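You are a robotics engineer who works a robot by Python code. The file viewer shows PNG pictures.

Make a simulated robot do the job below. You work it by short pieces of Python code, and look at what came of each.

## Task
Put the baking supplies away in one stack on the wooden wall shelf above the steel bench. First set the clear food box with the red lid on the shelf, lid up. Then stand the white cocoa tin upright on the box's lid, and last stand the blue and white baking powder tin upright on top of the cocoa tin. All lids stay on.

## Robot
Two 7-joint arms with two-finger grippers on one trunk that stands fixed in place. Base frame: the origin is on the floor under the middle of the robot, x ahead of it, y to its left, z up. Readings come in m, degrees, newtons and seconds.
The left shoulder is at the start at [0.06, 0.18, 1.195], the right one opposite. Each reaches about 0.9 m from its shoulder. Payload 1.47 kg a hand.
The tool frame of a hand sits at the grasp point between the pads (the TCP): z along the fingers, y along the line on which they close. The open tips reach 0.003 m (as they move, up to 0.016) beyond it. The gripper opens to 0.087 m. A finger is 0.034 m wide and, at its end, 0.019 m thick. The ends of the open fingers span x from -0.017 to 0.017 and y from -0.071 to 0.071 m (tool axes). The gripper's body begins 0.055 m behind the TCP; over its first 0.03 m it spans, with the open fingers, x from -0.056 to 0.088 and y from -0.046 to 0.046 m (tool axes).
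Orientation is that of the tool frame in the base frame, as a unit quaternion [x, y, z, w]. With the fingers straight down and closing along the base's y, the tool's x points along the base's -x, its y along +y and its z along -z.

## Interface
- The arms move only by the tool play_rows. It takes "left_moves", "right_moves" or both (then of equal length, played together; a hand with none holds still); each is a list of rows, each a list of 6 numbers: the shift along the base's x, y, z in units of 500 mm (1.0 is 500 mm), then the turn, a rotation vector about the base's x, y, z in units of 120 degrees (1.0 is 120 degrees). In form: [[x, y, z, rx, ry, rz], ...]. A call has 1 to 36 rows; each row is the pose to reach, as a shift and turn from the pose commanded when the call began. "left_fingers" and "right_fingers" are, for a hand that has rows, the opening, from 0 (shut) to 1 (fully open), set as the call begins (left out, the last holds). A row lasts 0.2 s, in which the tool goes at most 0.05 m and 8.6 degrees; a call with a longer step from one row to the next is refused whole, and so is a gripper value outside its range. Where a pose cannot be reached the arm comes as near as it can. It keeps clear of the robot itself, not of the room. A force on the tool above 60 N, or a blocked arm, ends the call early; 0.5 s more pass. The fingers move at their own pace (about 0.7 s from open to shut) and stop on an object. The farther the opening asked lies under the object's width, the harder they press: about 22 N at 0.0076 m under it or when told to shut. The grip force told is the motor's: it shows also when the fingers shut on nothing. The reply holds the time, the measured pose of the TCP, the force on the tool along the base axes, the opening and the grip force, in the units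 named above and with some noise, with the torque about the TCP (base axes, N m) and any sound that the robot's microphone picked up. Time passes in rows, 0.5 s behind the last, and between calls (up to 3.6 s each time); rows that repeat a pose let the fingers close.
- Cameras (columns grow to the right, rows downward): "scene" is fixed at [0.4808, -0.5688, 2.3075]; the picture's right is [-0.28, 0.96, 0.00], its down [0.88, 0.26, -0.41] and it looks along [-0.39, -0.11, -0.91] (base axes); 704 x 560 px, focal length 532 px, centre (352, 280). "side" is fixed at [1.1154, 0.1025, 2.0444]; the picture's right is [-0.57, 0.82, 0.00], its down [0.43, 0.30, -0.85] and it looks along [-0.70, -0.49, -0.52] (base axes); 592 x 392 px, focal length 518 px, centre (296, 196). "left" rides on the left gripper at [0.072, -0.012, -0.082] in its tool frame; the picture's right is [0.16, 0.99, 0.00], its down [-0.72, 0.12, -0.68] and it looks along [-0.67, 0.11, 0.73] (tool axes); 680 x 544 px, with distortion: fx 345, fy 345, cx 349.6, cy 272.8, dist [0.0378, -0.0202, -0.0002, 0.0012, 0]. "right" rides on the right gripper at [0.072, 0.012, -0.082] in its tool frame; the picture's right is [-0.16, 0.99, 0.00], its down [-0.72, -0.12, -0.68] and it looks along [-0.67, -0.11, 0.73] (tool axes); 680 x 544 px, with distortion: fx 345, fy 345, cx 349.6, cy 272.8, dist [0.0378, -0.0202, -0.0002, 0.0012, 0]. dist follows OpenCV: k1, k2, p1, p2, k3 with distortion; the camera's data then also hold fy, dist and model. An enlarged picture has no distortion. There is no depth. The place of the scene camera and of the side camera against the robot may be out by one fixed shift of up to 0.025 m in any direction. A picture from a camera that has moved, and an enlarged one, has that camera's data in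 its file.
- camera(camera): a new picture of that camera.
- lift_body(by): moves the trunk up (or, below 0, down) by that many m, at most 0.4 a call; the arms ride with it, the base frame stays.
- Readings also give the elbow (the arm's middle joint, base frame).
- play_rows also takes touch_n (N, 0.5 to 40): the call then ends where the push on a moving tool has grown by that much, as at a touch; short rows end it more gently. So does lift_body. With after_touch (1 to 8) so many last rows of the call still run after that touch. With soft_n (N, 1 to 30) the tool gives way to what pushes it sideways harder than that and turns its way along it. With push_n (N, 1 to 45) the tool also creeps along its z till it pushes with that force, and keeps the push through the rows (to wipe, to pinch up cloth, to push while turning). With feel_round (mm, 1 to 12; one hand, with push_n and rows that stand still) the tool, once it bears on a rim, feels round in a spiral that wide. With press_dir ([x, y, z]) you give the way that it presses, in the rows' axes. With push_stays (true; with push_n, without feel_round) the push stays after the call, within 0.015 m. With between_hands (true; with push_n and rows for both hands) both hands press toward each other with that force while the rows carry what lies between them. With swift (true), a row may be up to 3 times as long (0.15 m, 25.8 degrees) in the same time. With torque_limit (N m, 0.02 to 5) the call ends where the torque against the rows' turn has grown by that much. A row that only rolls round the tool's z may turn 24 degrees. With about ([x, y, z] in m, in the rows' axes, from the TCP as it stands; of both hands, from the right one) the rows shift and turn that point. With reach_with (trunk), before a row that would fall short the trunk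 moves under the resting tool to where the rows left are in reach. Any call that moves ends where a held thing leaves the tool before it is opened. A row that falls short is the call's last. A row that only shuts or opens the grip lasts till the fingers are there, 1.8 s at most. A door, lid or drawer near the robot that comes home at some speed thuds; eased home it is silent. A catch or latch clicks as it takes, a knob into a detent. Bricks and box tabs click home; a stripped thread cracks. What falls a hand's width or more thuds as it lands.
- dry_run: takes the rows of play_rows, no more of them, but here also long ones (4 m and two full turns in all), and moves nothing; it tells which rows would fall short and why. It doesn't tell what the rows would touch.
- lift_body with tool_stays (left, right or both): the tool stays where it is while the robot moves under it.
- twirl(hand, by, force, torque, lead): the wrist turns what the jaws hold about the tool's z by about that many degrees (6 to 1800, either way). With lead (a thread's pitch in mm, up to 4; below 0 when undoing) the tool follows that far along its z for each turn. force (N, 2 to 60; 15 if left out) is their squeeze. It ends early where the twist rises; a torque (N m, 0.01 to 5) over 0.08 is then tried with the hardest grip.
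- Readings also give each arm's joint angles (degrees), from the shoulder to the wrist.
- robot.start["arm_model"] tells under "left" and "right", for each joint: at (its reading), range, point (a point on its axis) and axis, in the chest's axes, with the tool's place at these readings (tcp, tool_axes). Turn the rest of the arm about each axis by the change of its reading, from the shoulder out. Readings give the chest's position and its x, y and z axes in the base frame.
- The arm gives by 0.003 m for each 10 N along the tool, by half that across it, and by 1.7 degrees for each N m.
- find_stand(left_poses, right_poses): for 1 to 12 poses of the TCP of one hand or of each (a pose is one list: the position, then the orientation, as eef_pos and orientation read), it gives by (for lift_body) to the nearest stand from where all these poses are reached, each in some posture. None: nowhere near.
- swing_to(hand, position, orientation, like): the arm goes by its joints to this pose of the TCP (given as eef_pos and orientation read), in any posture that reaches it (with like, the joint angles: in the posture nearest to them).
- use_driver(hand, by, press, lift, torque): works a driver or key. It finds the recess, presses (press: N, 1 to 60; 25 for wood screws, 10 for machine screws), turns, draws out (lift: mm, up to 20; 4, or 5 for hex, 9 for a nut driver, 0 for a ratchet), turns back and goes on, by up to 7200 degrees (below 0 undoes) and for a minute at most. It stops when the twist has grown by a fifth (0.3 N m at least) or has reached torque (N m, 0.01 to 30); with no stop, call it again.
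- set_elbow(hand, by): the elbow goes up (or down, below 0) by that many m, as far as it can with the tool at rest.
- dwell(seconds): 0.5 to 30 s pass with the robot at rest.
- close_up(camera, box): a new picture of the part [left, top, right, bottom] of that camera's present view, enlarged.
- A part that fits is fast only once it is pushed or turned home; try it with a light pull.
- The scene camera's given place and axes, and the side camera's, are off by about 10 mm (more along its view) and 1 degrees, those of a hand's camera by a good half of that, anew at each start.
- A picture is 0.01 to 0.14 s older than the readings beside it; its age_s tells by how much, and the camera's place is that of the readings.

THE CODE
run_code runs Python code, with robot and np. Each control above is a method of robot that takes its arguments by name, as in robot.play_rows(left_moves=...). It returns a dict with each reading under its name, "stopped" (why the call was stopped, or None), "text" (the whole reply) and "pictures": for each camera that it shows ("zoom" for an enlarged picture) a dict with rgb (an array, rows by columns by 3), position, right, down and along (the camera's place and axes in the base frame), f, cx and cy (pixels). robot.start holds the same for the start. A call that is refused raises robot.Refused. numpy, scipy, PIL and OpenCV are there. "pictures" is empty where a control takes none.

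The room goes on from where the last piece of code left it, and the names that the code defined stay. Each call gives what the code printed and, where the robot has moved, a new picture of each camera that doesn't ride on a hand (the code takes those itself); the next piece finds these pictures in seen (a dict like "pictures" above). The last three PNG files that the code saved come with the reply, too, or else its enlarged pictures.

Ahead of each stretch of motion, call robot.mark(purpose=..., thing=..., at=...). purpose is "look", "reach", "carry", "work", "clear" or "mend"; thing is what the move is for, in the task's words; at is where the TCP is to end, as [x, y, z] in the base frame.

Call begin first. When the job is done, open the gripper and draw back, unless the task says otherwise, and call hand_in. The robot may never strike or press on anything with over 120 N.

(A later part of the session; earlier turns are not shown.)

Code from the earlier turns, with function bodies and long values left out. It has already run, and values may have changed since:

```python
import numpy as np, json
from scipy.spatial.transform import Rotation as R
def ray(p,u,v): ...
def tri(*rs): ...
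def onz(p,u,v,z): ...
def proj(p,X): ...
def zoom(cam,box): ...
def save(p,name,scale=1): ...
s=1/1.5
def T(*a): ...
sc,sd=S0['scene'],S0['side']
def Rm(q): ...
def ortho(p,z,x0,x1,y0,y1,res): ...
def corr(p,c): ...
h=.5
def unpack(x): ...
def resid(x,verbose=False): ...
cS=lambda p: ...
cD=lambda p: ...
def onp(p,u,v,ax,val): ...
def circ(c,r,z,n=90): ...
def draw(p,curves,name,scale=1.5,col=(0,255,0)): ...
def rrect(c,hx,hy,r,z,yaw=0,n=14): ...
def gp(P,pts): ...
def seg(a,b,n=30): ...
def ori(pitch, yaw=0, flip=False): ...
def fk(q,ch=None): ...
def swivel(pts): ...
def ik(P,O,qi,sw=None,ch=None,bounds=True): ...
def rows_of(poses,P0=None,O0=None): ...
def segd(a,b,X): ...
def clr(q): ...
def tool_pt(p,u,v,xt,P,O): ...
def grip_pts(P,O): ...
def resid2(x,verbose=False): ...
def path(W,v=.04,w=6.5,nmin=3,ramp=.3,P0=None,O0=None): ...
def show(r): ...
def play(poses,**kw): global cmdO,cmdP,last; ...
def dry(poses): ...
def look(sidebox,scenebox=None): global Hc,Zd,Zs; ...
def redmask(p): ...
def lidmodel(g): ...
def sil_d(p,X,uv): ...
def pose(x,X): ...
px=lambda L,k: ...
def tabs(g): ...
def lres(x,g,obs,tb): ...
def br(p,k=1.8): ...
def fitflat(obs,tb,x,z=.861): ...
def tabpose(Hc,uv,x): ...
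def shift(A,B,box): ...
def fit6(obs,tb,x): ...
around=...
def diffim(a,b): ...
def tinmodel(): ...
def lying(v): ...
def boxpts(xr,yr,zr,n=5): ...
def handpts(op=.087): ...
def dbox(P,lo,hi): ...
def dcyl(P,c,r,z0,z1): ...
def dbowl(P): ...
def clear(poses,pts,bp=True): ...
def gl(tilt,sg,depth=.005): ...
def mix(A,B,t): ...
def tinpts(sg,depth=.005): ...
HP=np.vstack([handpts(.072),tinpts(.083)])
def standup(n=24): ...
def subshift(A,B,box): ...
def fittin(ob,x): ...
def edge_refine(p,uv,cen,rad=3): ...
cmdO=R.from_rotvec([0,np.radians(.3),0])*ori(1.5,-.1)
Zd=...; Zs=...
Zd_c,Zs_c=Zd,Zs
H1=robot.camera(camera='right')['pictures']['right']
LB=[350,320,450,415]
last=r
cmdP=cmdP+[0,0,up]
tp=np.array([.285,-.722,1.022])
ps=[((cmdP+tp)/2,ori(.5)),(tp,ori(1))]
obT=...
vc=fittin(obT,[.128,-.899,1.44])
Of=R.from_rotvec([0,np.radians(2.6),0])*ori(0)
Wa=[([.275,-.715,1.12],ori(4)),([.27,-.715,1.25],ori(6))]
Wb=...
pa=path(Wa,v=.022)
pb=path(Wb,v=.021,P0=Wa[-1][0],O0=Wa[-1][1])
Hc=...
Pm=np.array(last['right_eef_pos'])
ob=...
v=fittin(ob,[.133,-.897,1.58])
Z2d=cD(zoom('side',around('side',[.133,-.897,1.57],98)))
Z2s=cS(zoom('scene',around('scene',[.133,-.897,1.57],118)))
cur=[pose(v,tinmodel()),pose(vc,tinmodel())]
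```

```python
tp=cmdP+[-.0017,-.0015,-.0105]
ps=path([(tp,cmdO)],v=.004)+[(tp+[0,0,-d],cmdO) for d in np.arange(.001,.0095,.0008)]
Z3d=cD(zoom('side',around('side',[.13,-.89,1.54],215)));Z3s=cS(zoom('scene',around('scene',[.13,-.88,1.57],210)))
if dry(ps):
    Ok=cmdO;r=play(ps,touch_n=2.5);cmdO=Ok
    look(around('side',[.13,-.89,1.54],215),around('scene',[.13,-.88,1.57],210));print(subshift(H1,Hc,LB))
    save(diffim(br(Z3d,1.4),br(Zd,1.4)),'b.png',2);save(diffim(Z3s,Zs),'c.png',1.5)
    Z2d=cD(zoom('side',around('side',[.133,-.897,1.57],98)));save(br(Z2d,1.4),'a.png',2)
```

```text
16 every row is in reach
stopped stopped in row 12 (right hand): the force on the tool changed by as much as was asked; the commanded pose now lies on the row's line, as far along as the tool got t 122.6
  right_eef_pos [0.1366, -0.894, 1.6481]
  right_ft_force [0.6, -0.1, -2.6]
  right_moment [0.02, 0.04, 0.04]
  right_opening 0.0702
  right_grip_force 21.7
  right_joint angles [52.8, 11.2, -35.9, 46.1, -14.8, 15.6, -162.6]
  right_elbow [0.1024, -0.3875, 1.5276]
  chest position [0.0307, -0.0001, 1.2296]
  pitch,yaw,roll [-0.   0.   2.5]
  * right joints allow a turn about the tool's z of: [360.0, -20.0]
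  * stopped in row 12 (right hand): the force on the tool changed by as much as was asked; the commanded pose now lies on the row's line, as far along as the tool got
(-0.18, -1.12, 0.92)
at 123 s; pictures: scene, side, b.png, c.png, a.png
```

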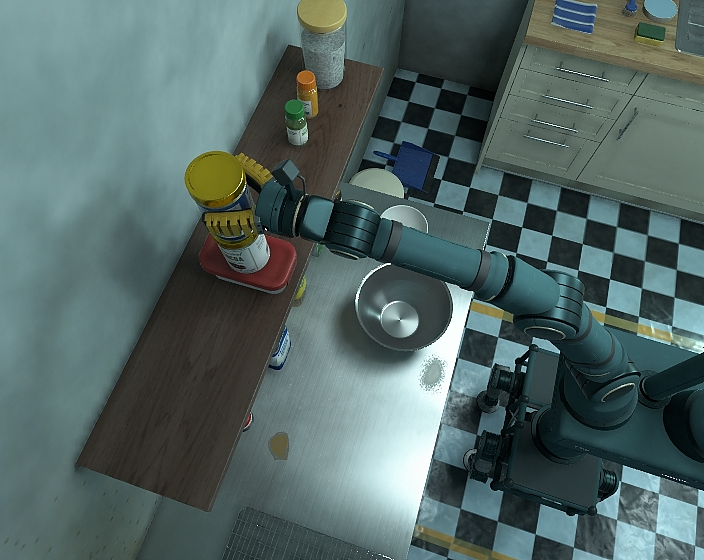

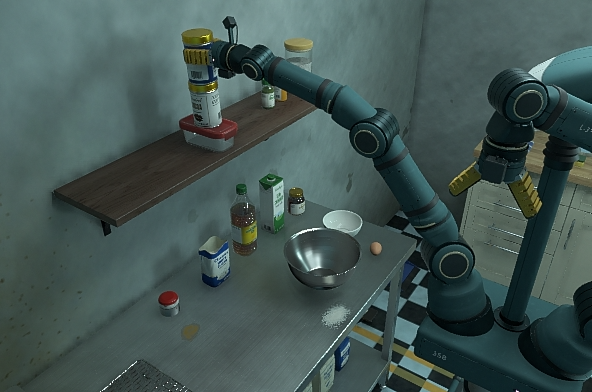

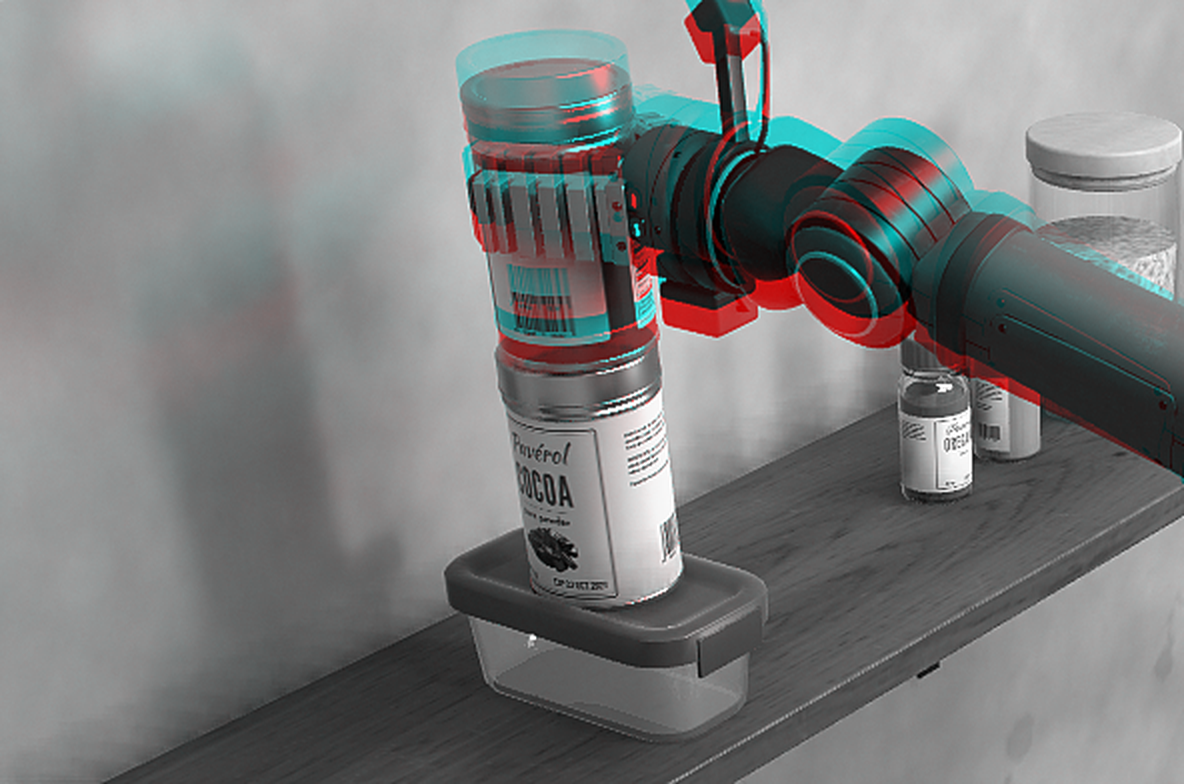

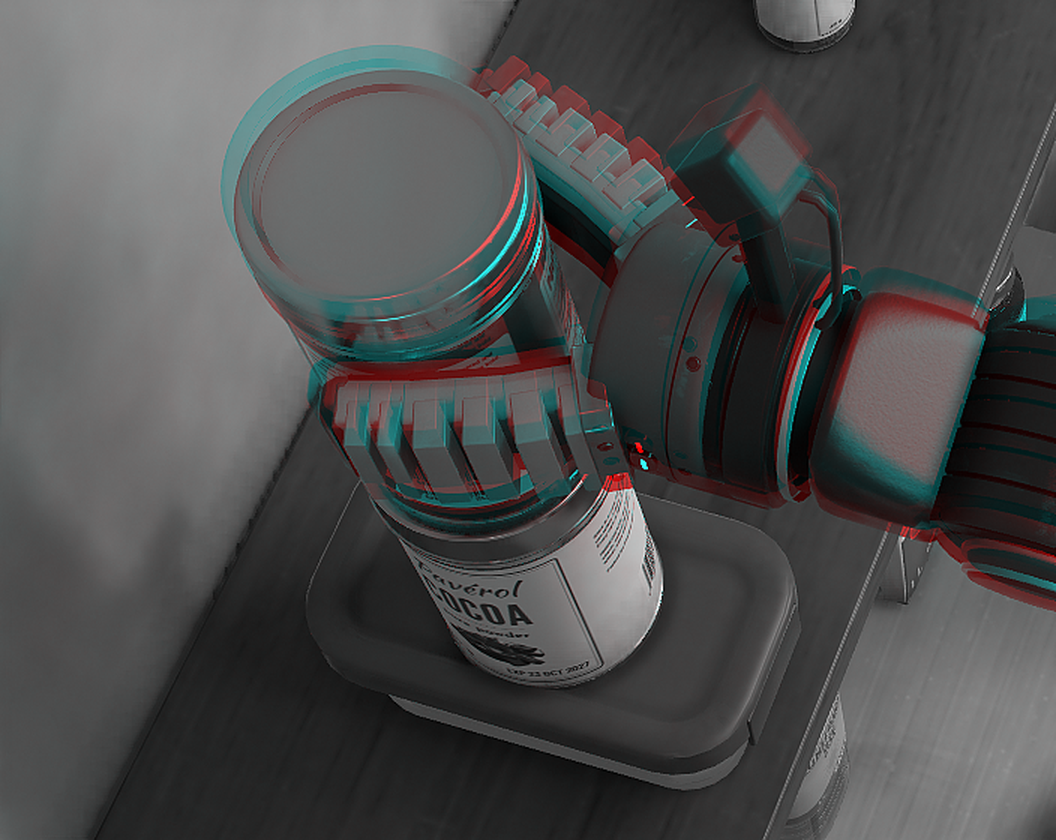

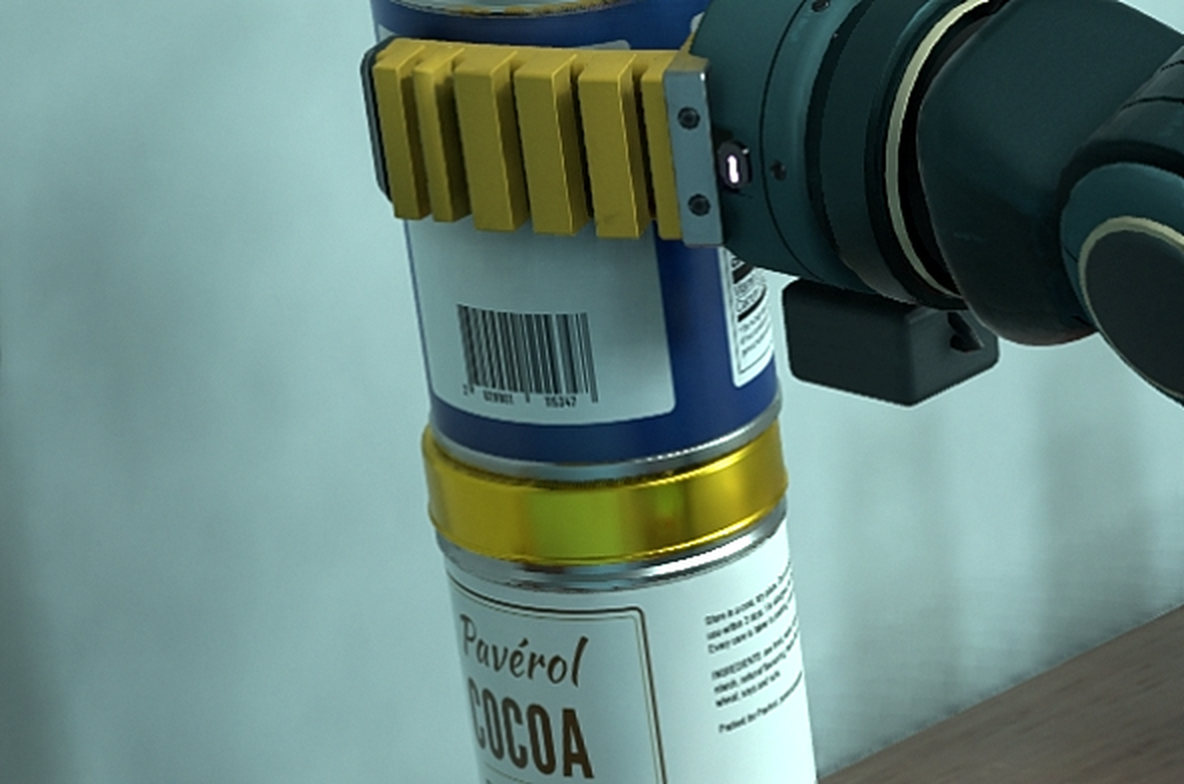

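```python
Z3d,Z3s,H3=Zd,Zs,Hc
r=play([(cmdP+[0,0,-.0006],cmdO)])
robot.mark(purpose='clear',thing='blue and white baking powder tin',at=[.16,-.73,1.64])
r=play([(cmdP,cmdO)],right_fingers=.080/.087)
look(around('side',[.13,-.89,1.54],215),around('scene',[.13,-.88,1.57],210));print(subshift(H3,Hc,LB))
save(diffim(br(Z3d,1.4),br(Zd,1.4)),'b.png',2);save(diffim(Z3s,Zs),'c.png',1.5);save(br(Hc,1.3),'a.png',1.5)
```

```text
stopped None t 123.1
  right_eef_pos [0.1357, -0.8945, 1.6484]
  right_ft_force [0.1, -1.0, -1.2]
  right_moment [-0.02, 0.03, 0.03]
  right_opening 0.0702
  right_grip_force 22.8
  right_joint angles [52.4, 11.0, -36.3, 46.6, -15.3, 15.2, -162.2]
  right_elbow [0.1041, -0.3865, 1.5307]
  chest position [0.0308, -0.0, 1.2296]
  pitch,yaw,roll [-0.1  0.   2.4]
  * right joints allow a turn about the tool's z of: [360.0, -20.0]
stopped None t 123.8
  right_eef_pos [0.1358, -0.8946, 1.6484]
  right_ft_force [0.1, 1.0, 0.2]
  right_moment [-0.02, -0.01, 0.01]
  right_opening 0.081
  right_grip_force 1.2
  right_joint angles [52.6, 11.0, -36.1, 46.4, -14.9, 15.5, -162.2]
  right_elbow [0.1041, -0.3865, 1.5307]
  chest position [0.0308, -0.0, 1.2296]
  pitch,yaw,roll [-0.  -0.1  2.2]
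  * right joints allow a turn about the tool's z of: [360.0, -20.0]
(-3.27, -1.08, 0.9)
at 124 s; pictures: scene, side, b.png, c.png, a.png
```

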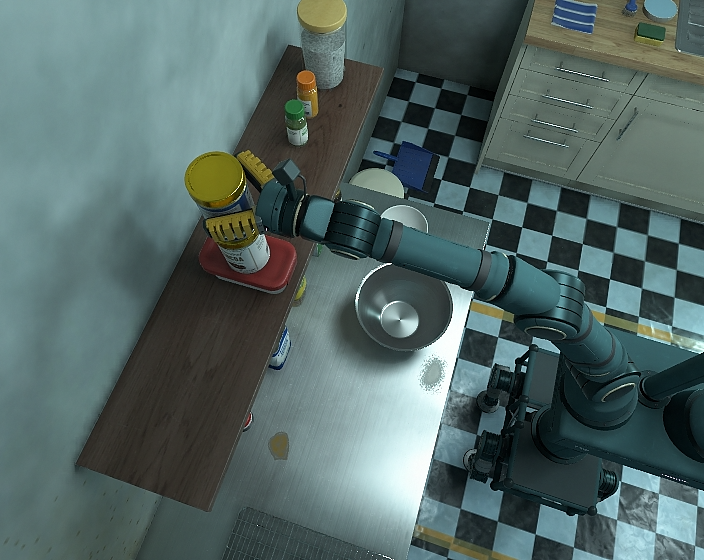

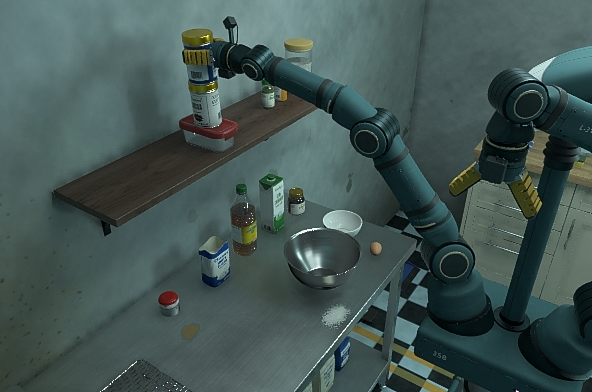

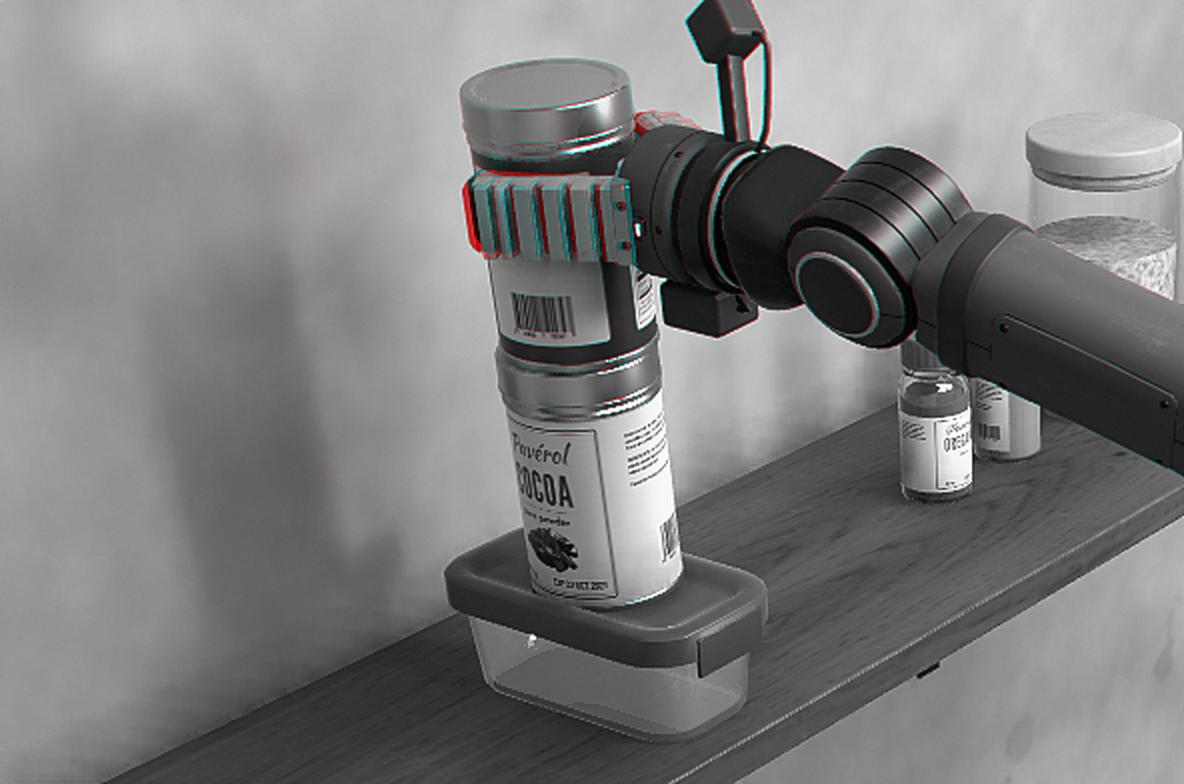

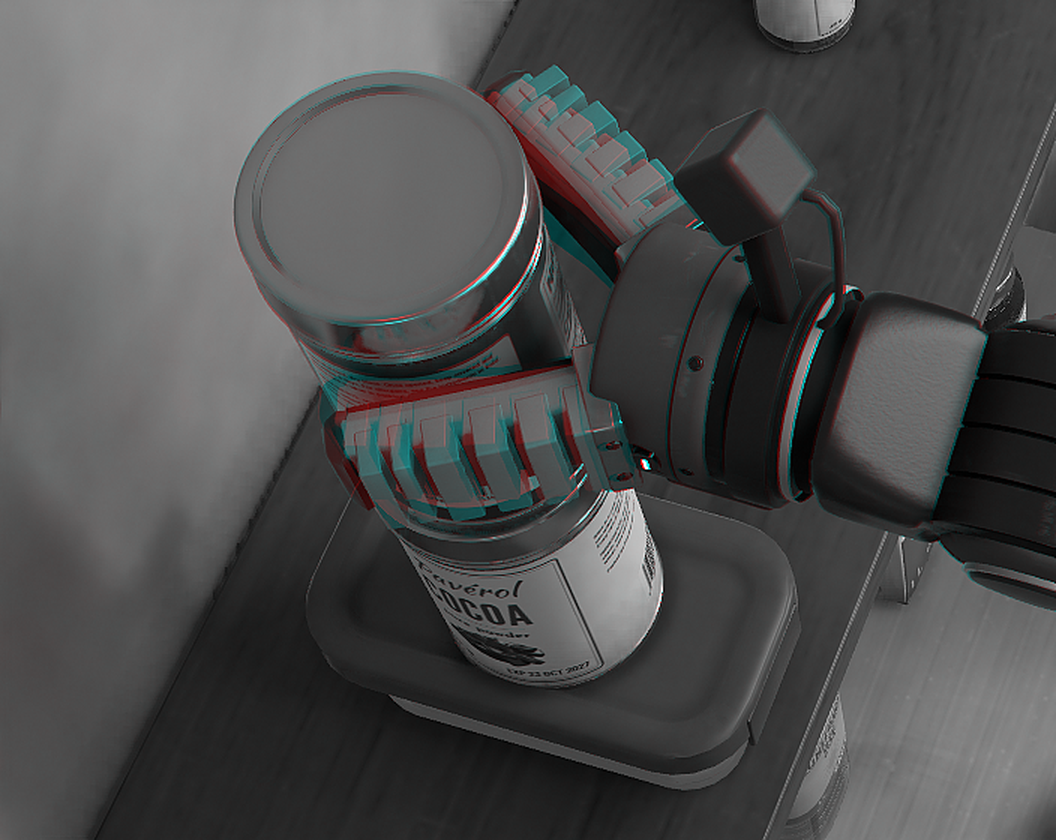

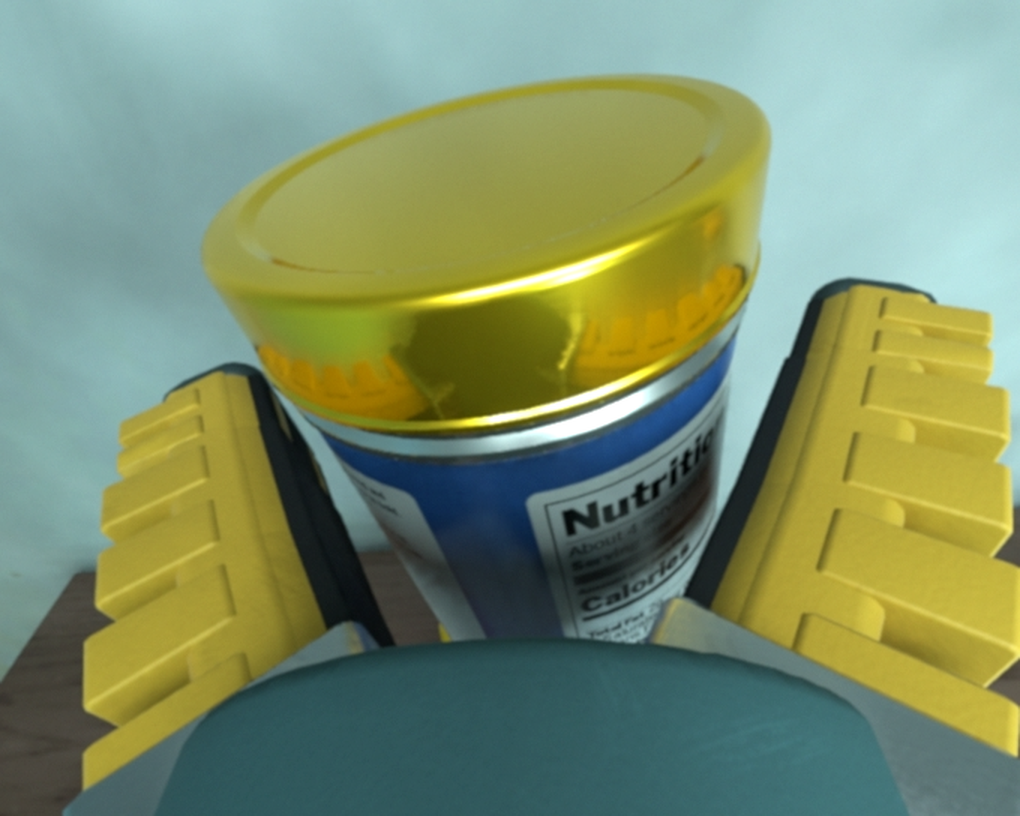

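```python
print(cmdP, cmdO.as_quat())
ps=path([([.137,-.81,1.648],cmdO),([.16,-.73,1.63],ori(0))],v=.025)
print(len(ps))
r=dry(ps)
print(r if not isinstance(r,dict) else r.get('text'))
```

```text
[ 0.1366 -0.894   1.6475] [ 0.5112 -0.4885  0.4885  0.5112]
11
11 every row is in reach
True
at 124 s; pictures: scene, side
```

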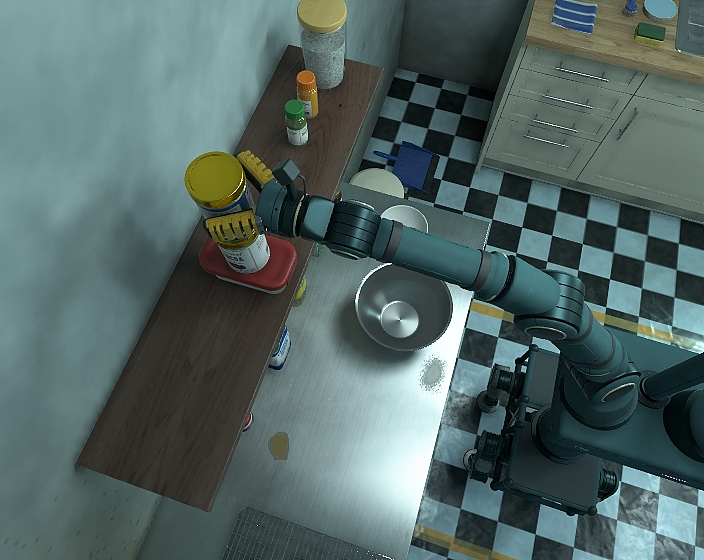

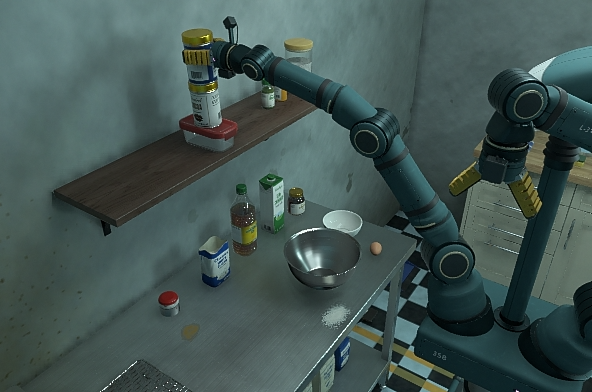

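```python
robot.mark(purpose='clear',thing='baking powder tin',at=[.16,-.73,1.63])
r=play(ps,right_fingers=1.0)
print(r['text'])
Hc=robot.camera(camera='right')['pictures']['right'];save(Hc,'a.png',1.5)
Zd=around('side',[.13,-.89,1.54],215); Zs=around('scene',[.13,-.88,1.57],210)
print(type(Zd))
```

```text
stopped None t 126.4
  right_eef_pos [0.16, -0.7287, 1.63]
  right_ft_force [0.1, 0.0, 0.0]
  right_moment [0.01, 0.02, 0.0]
  right_opening 0.0868
  right_grip_force 0.1
  right_joint angles [22.9, -22.3, -22.6, 90.6, -106.8, 40.2, -97.1]
  right_elbow [-0.0392, -0.2749, 1.5699]
  chest position [0.0306, -0.0, 1.2296]
  pitch,yaw,roll [ 0.   0.  -0.2]
  * right joints allow a turn about the tool's z of: [320.0, -70.0]
clock: 126.4
left_eef_pos: [0.3168, -0.0577, 1.5652]
left_orientation: [0.0, 1.0, 0.0, 0.0]
left_ft_force: [-0.3, 0.5, -0.2]
left_moment: [0.03, -0.01, 0.0]
left_opening: 0.0868
left_grip_force: 0.1
left_joint angles: [-68.0, 18.8, -15.5, 64.2, -7.7, 113.5, 50.4]
left_elbow: [0.1278, 0.1667, 1.589]
right_eef_pos: [0.16, -0.7287, 1.63]
right_orientation: [0.499, -0.501, 0.501, 0.499]
right_ft_force: [0.1, 0.0, 0.0]
right_moment: [0.01, 0.02, 0.0]
right_opening: 0.0868
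right_grip_force: 0.1
right_joint angles: [22.9, -22.3, -22.6, 90.6, -106.8, 40.2, -97.1]
right_elbow: [-0.0392, -0.2749, 1.5699]
right joints allow a turn about the tool's z of: [320.0, -70.0]
trunk travel left (down, up): [-0.229, 0.001]
chest position: [0.0306, -0.0, 1.2296]
chest axes: [[1.0, 0.0, 0.0001], [0.0, 1.0, 0.0], [-0.0001, 0.0, 1.0]]
<class 'list'>
at 126 s; pictures: scene, side, a.png
```

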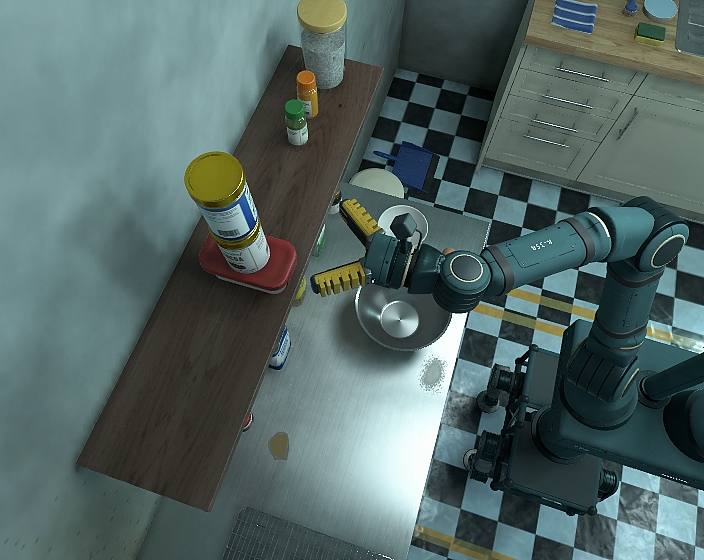

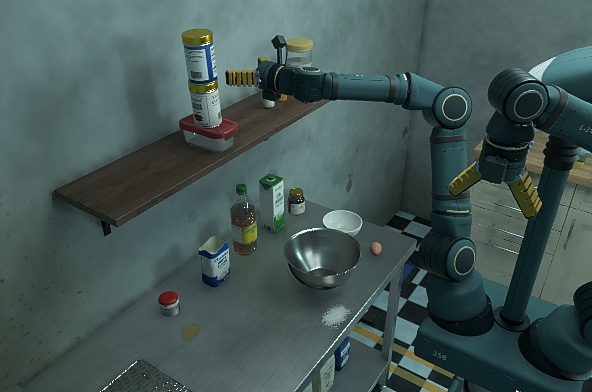

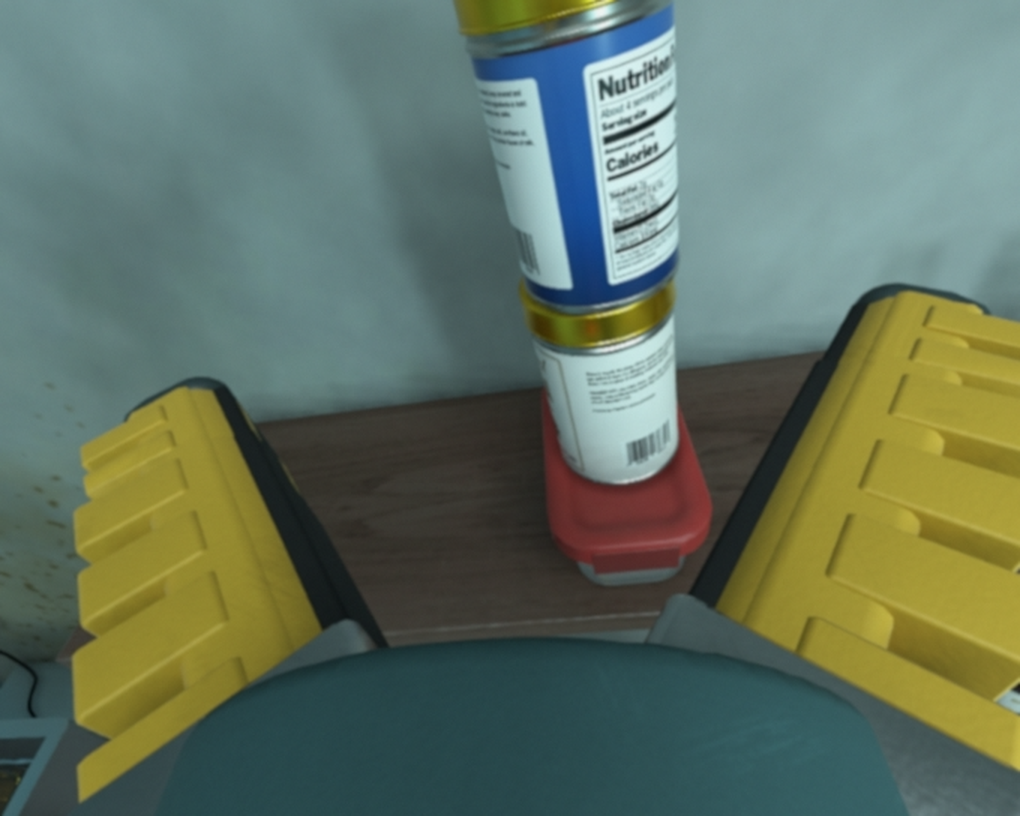

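```python
Z1=zoom('side',around('side',[.13,-.89,1.54],215));save(Z1,'a.png',2)
Z2=zoom('scene',around('scene',[.13,-.88,1.57],210));save(Z2,'b.png',1.5)
from PIL import Image
now=robot.camera(camera='side')['pictures']['side']
im=np.vstack([sd['rgb'],now['rgb']]).astype('uint8')
Image.fromarray(im).resize((int(im.shape[1]*1.7),int(im.shape[0]*1.7)),Image.LANCZOS).save('c.png')
```

```text
at 126 s; pictures: a.png, b.png, c.png
```

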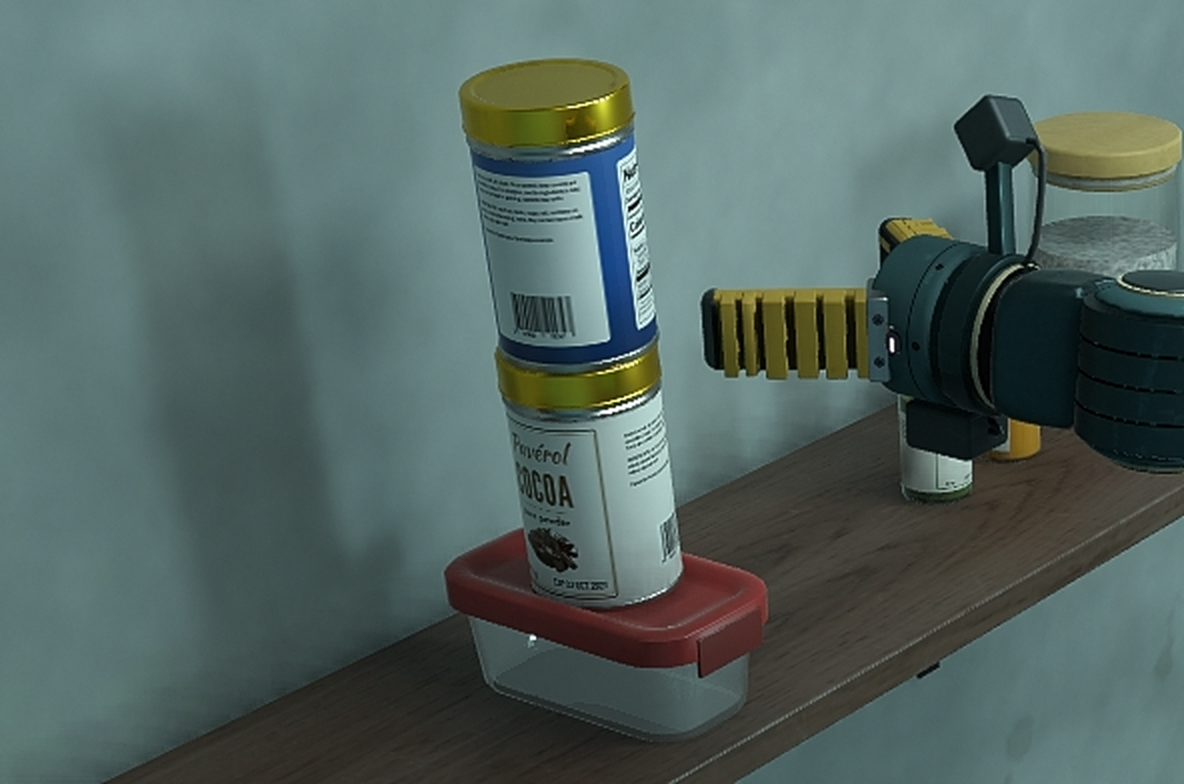

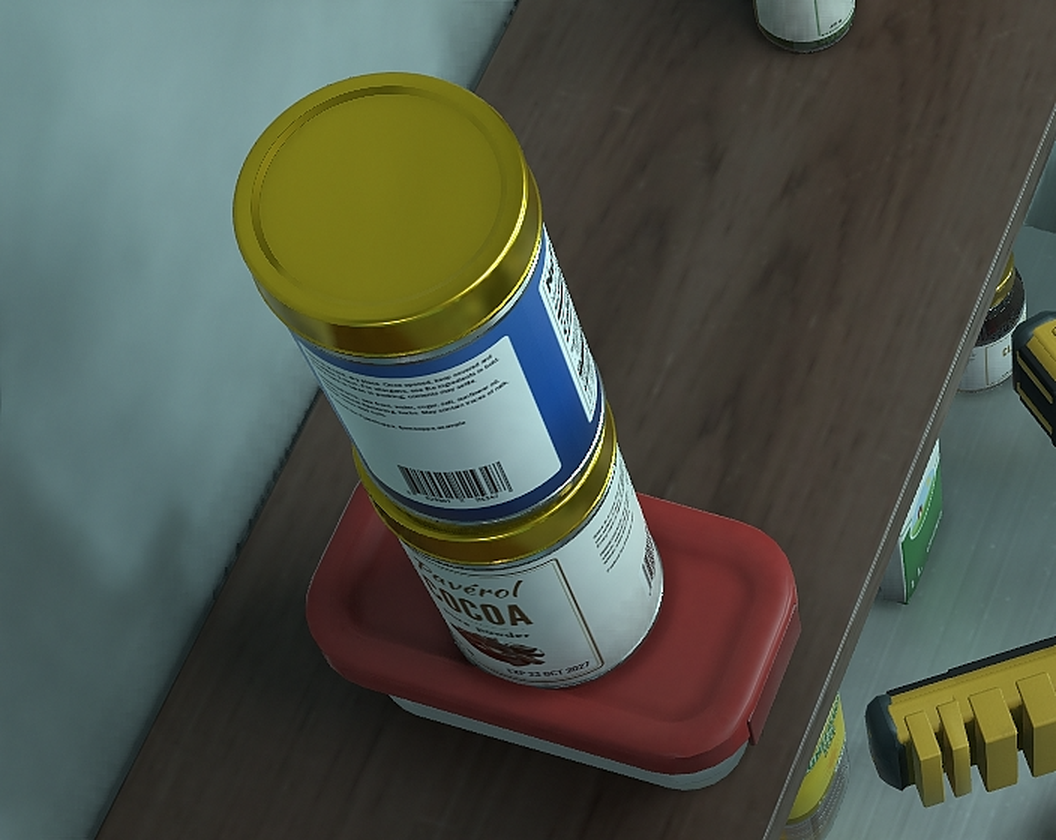

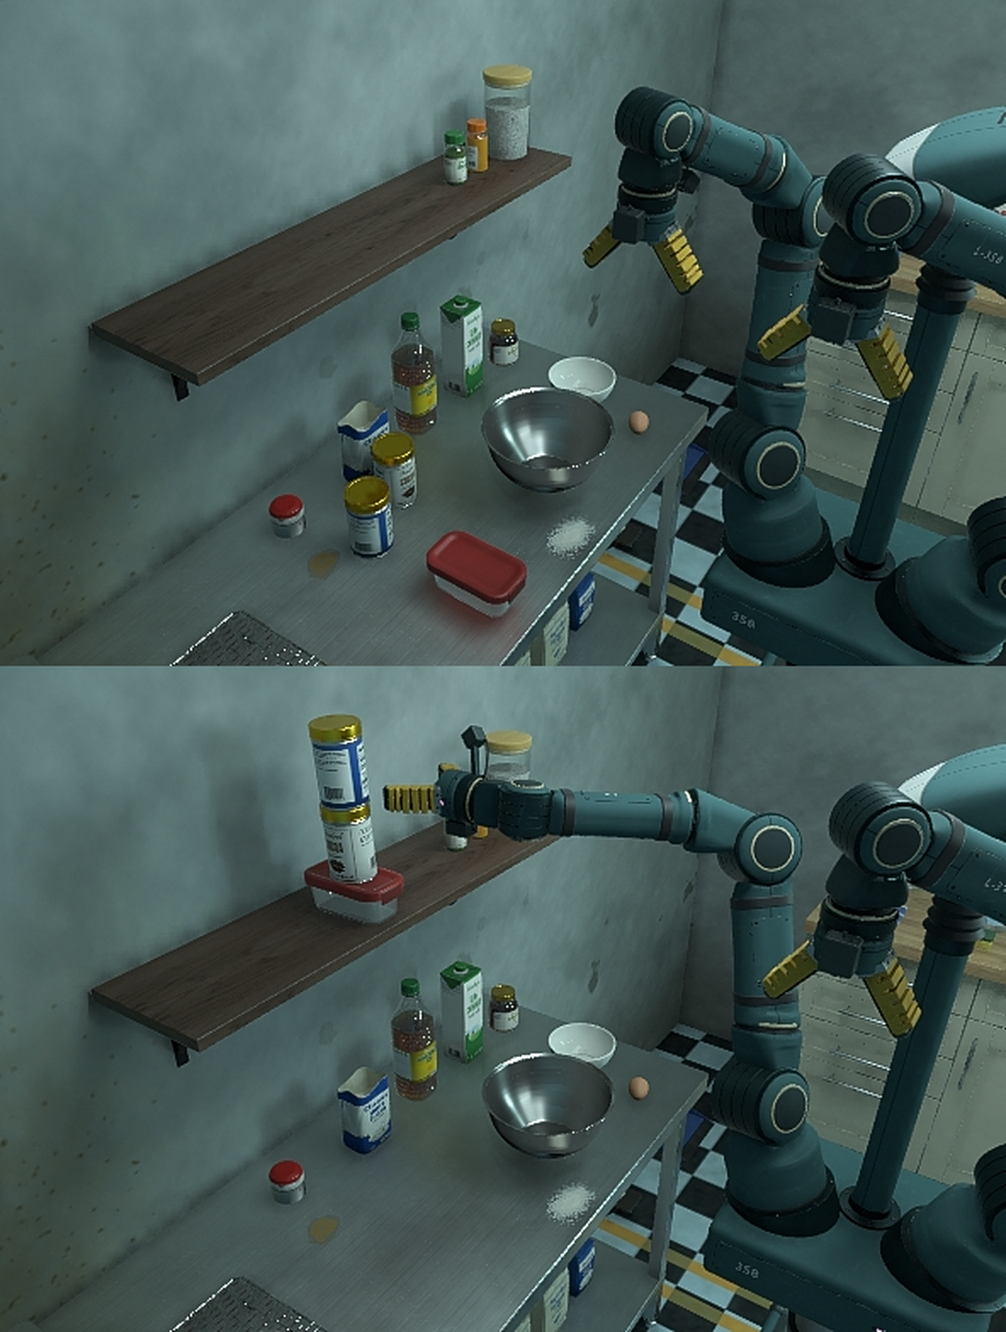

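Request:
hand_in()

```text
Handed in.
```

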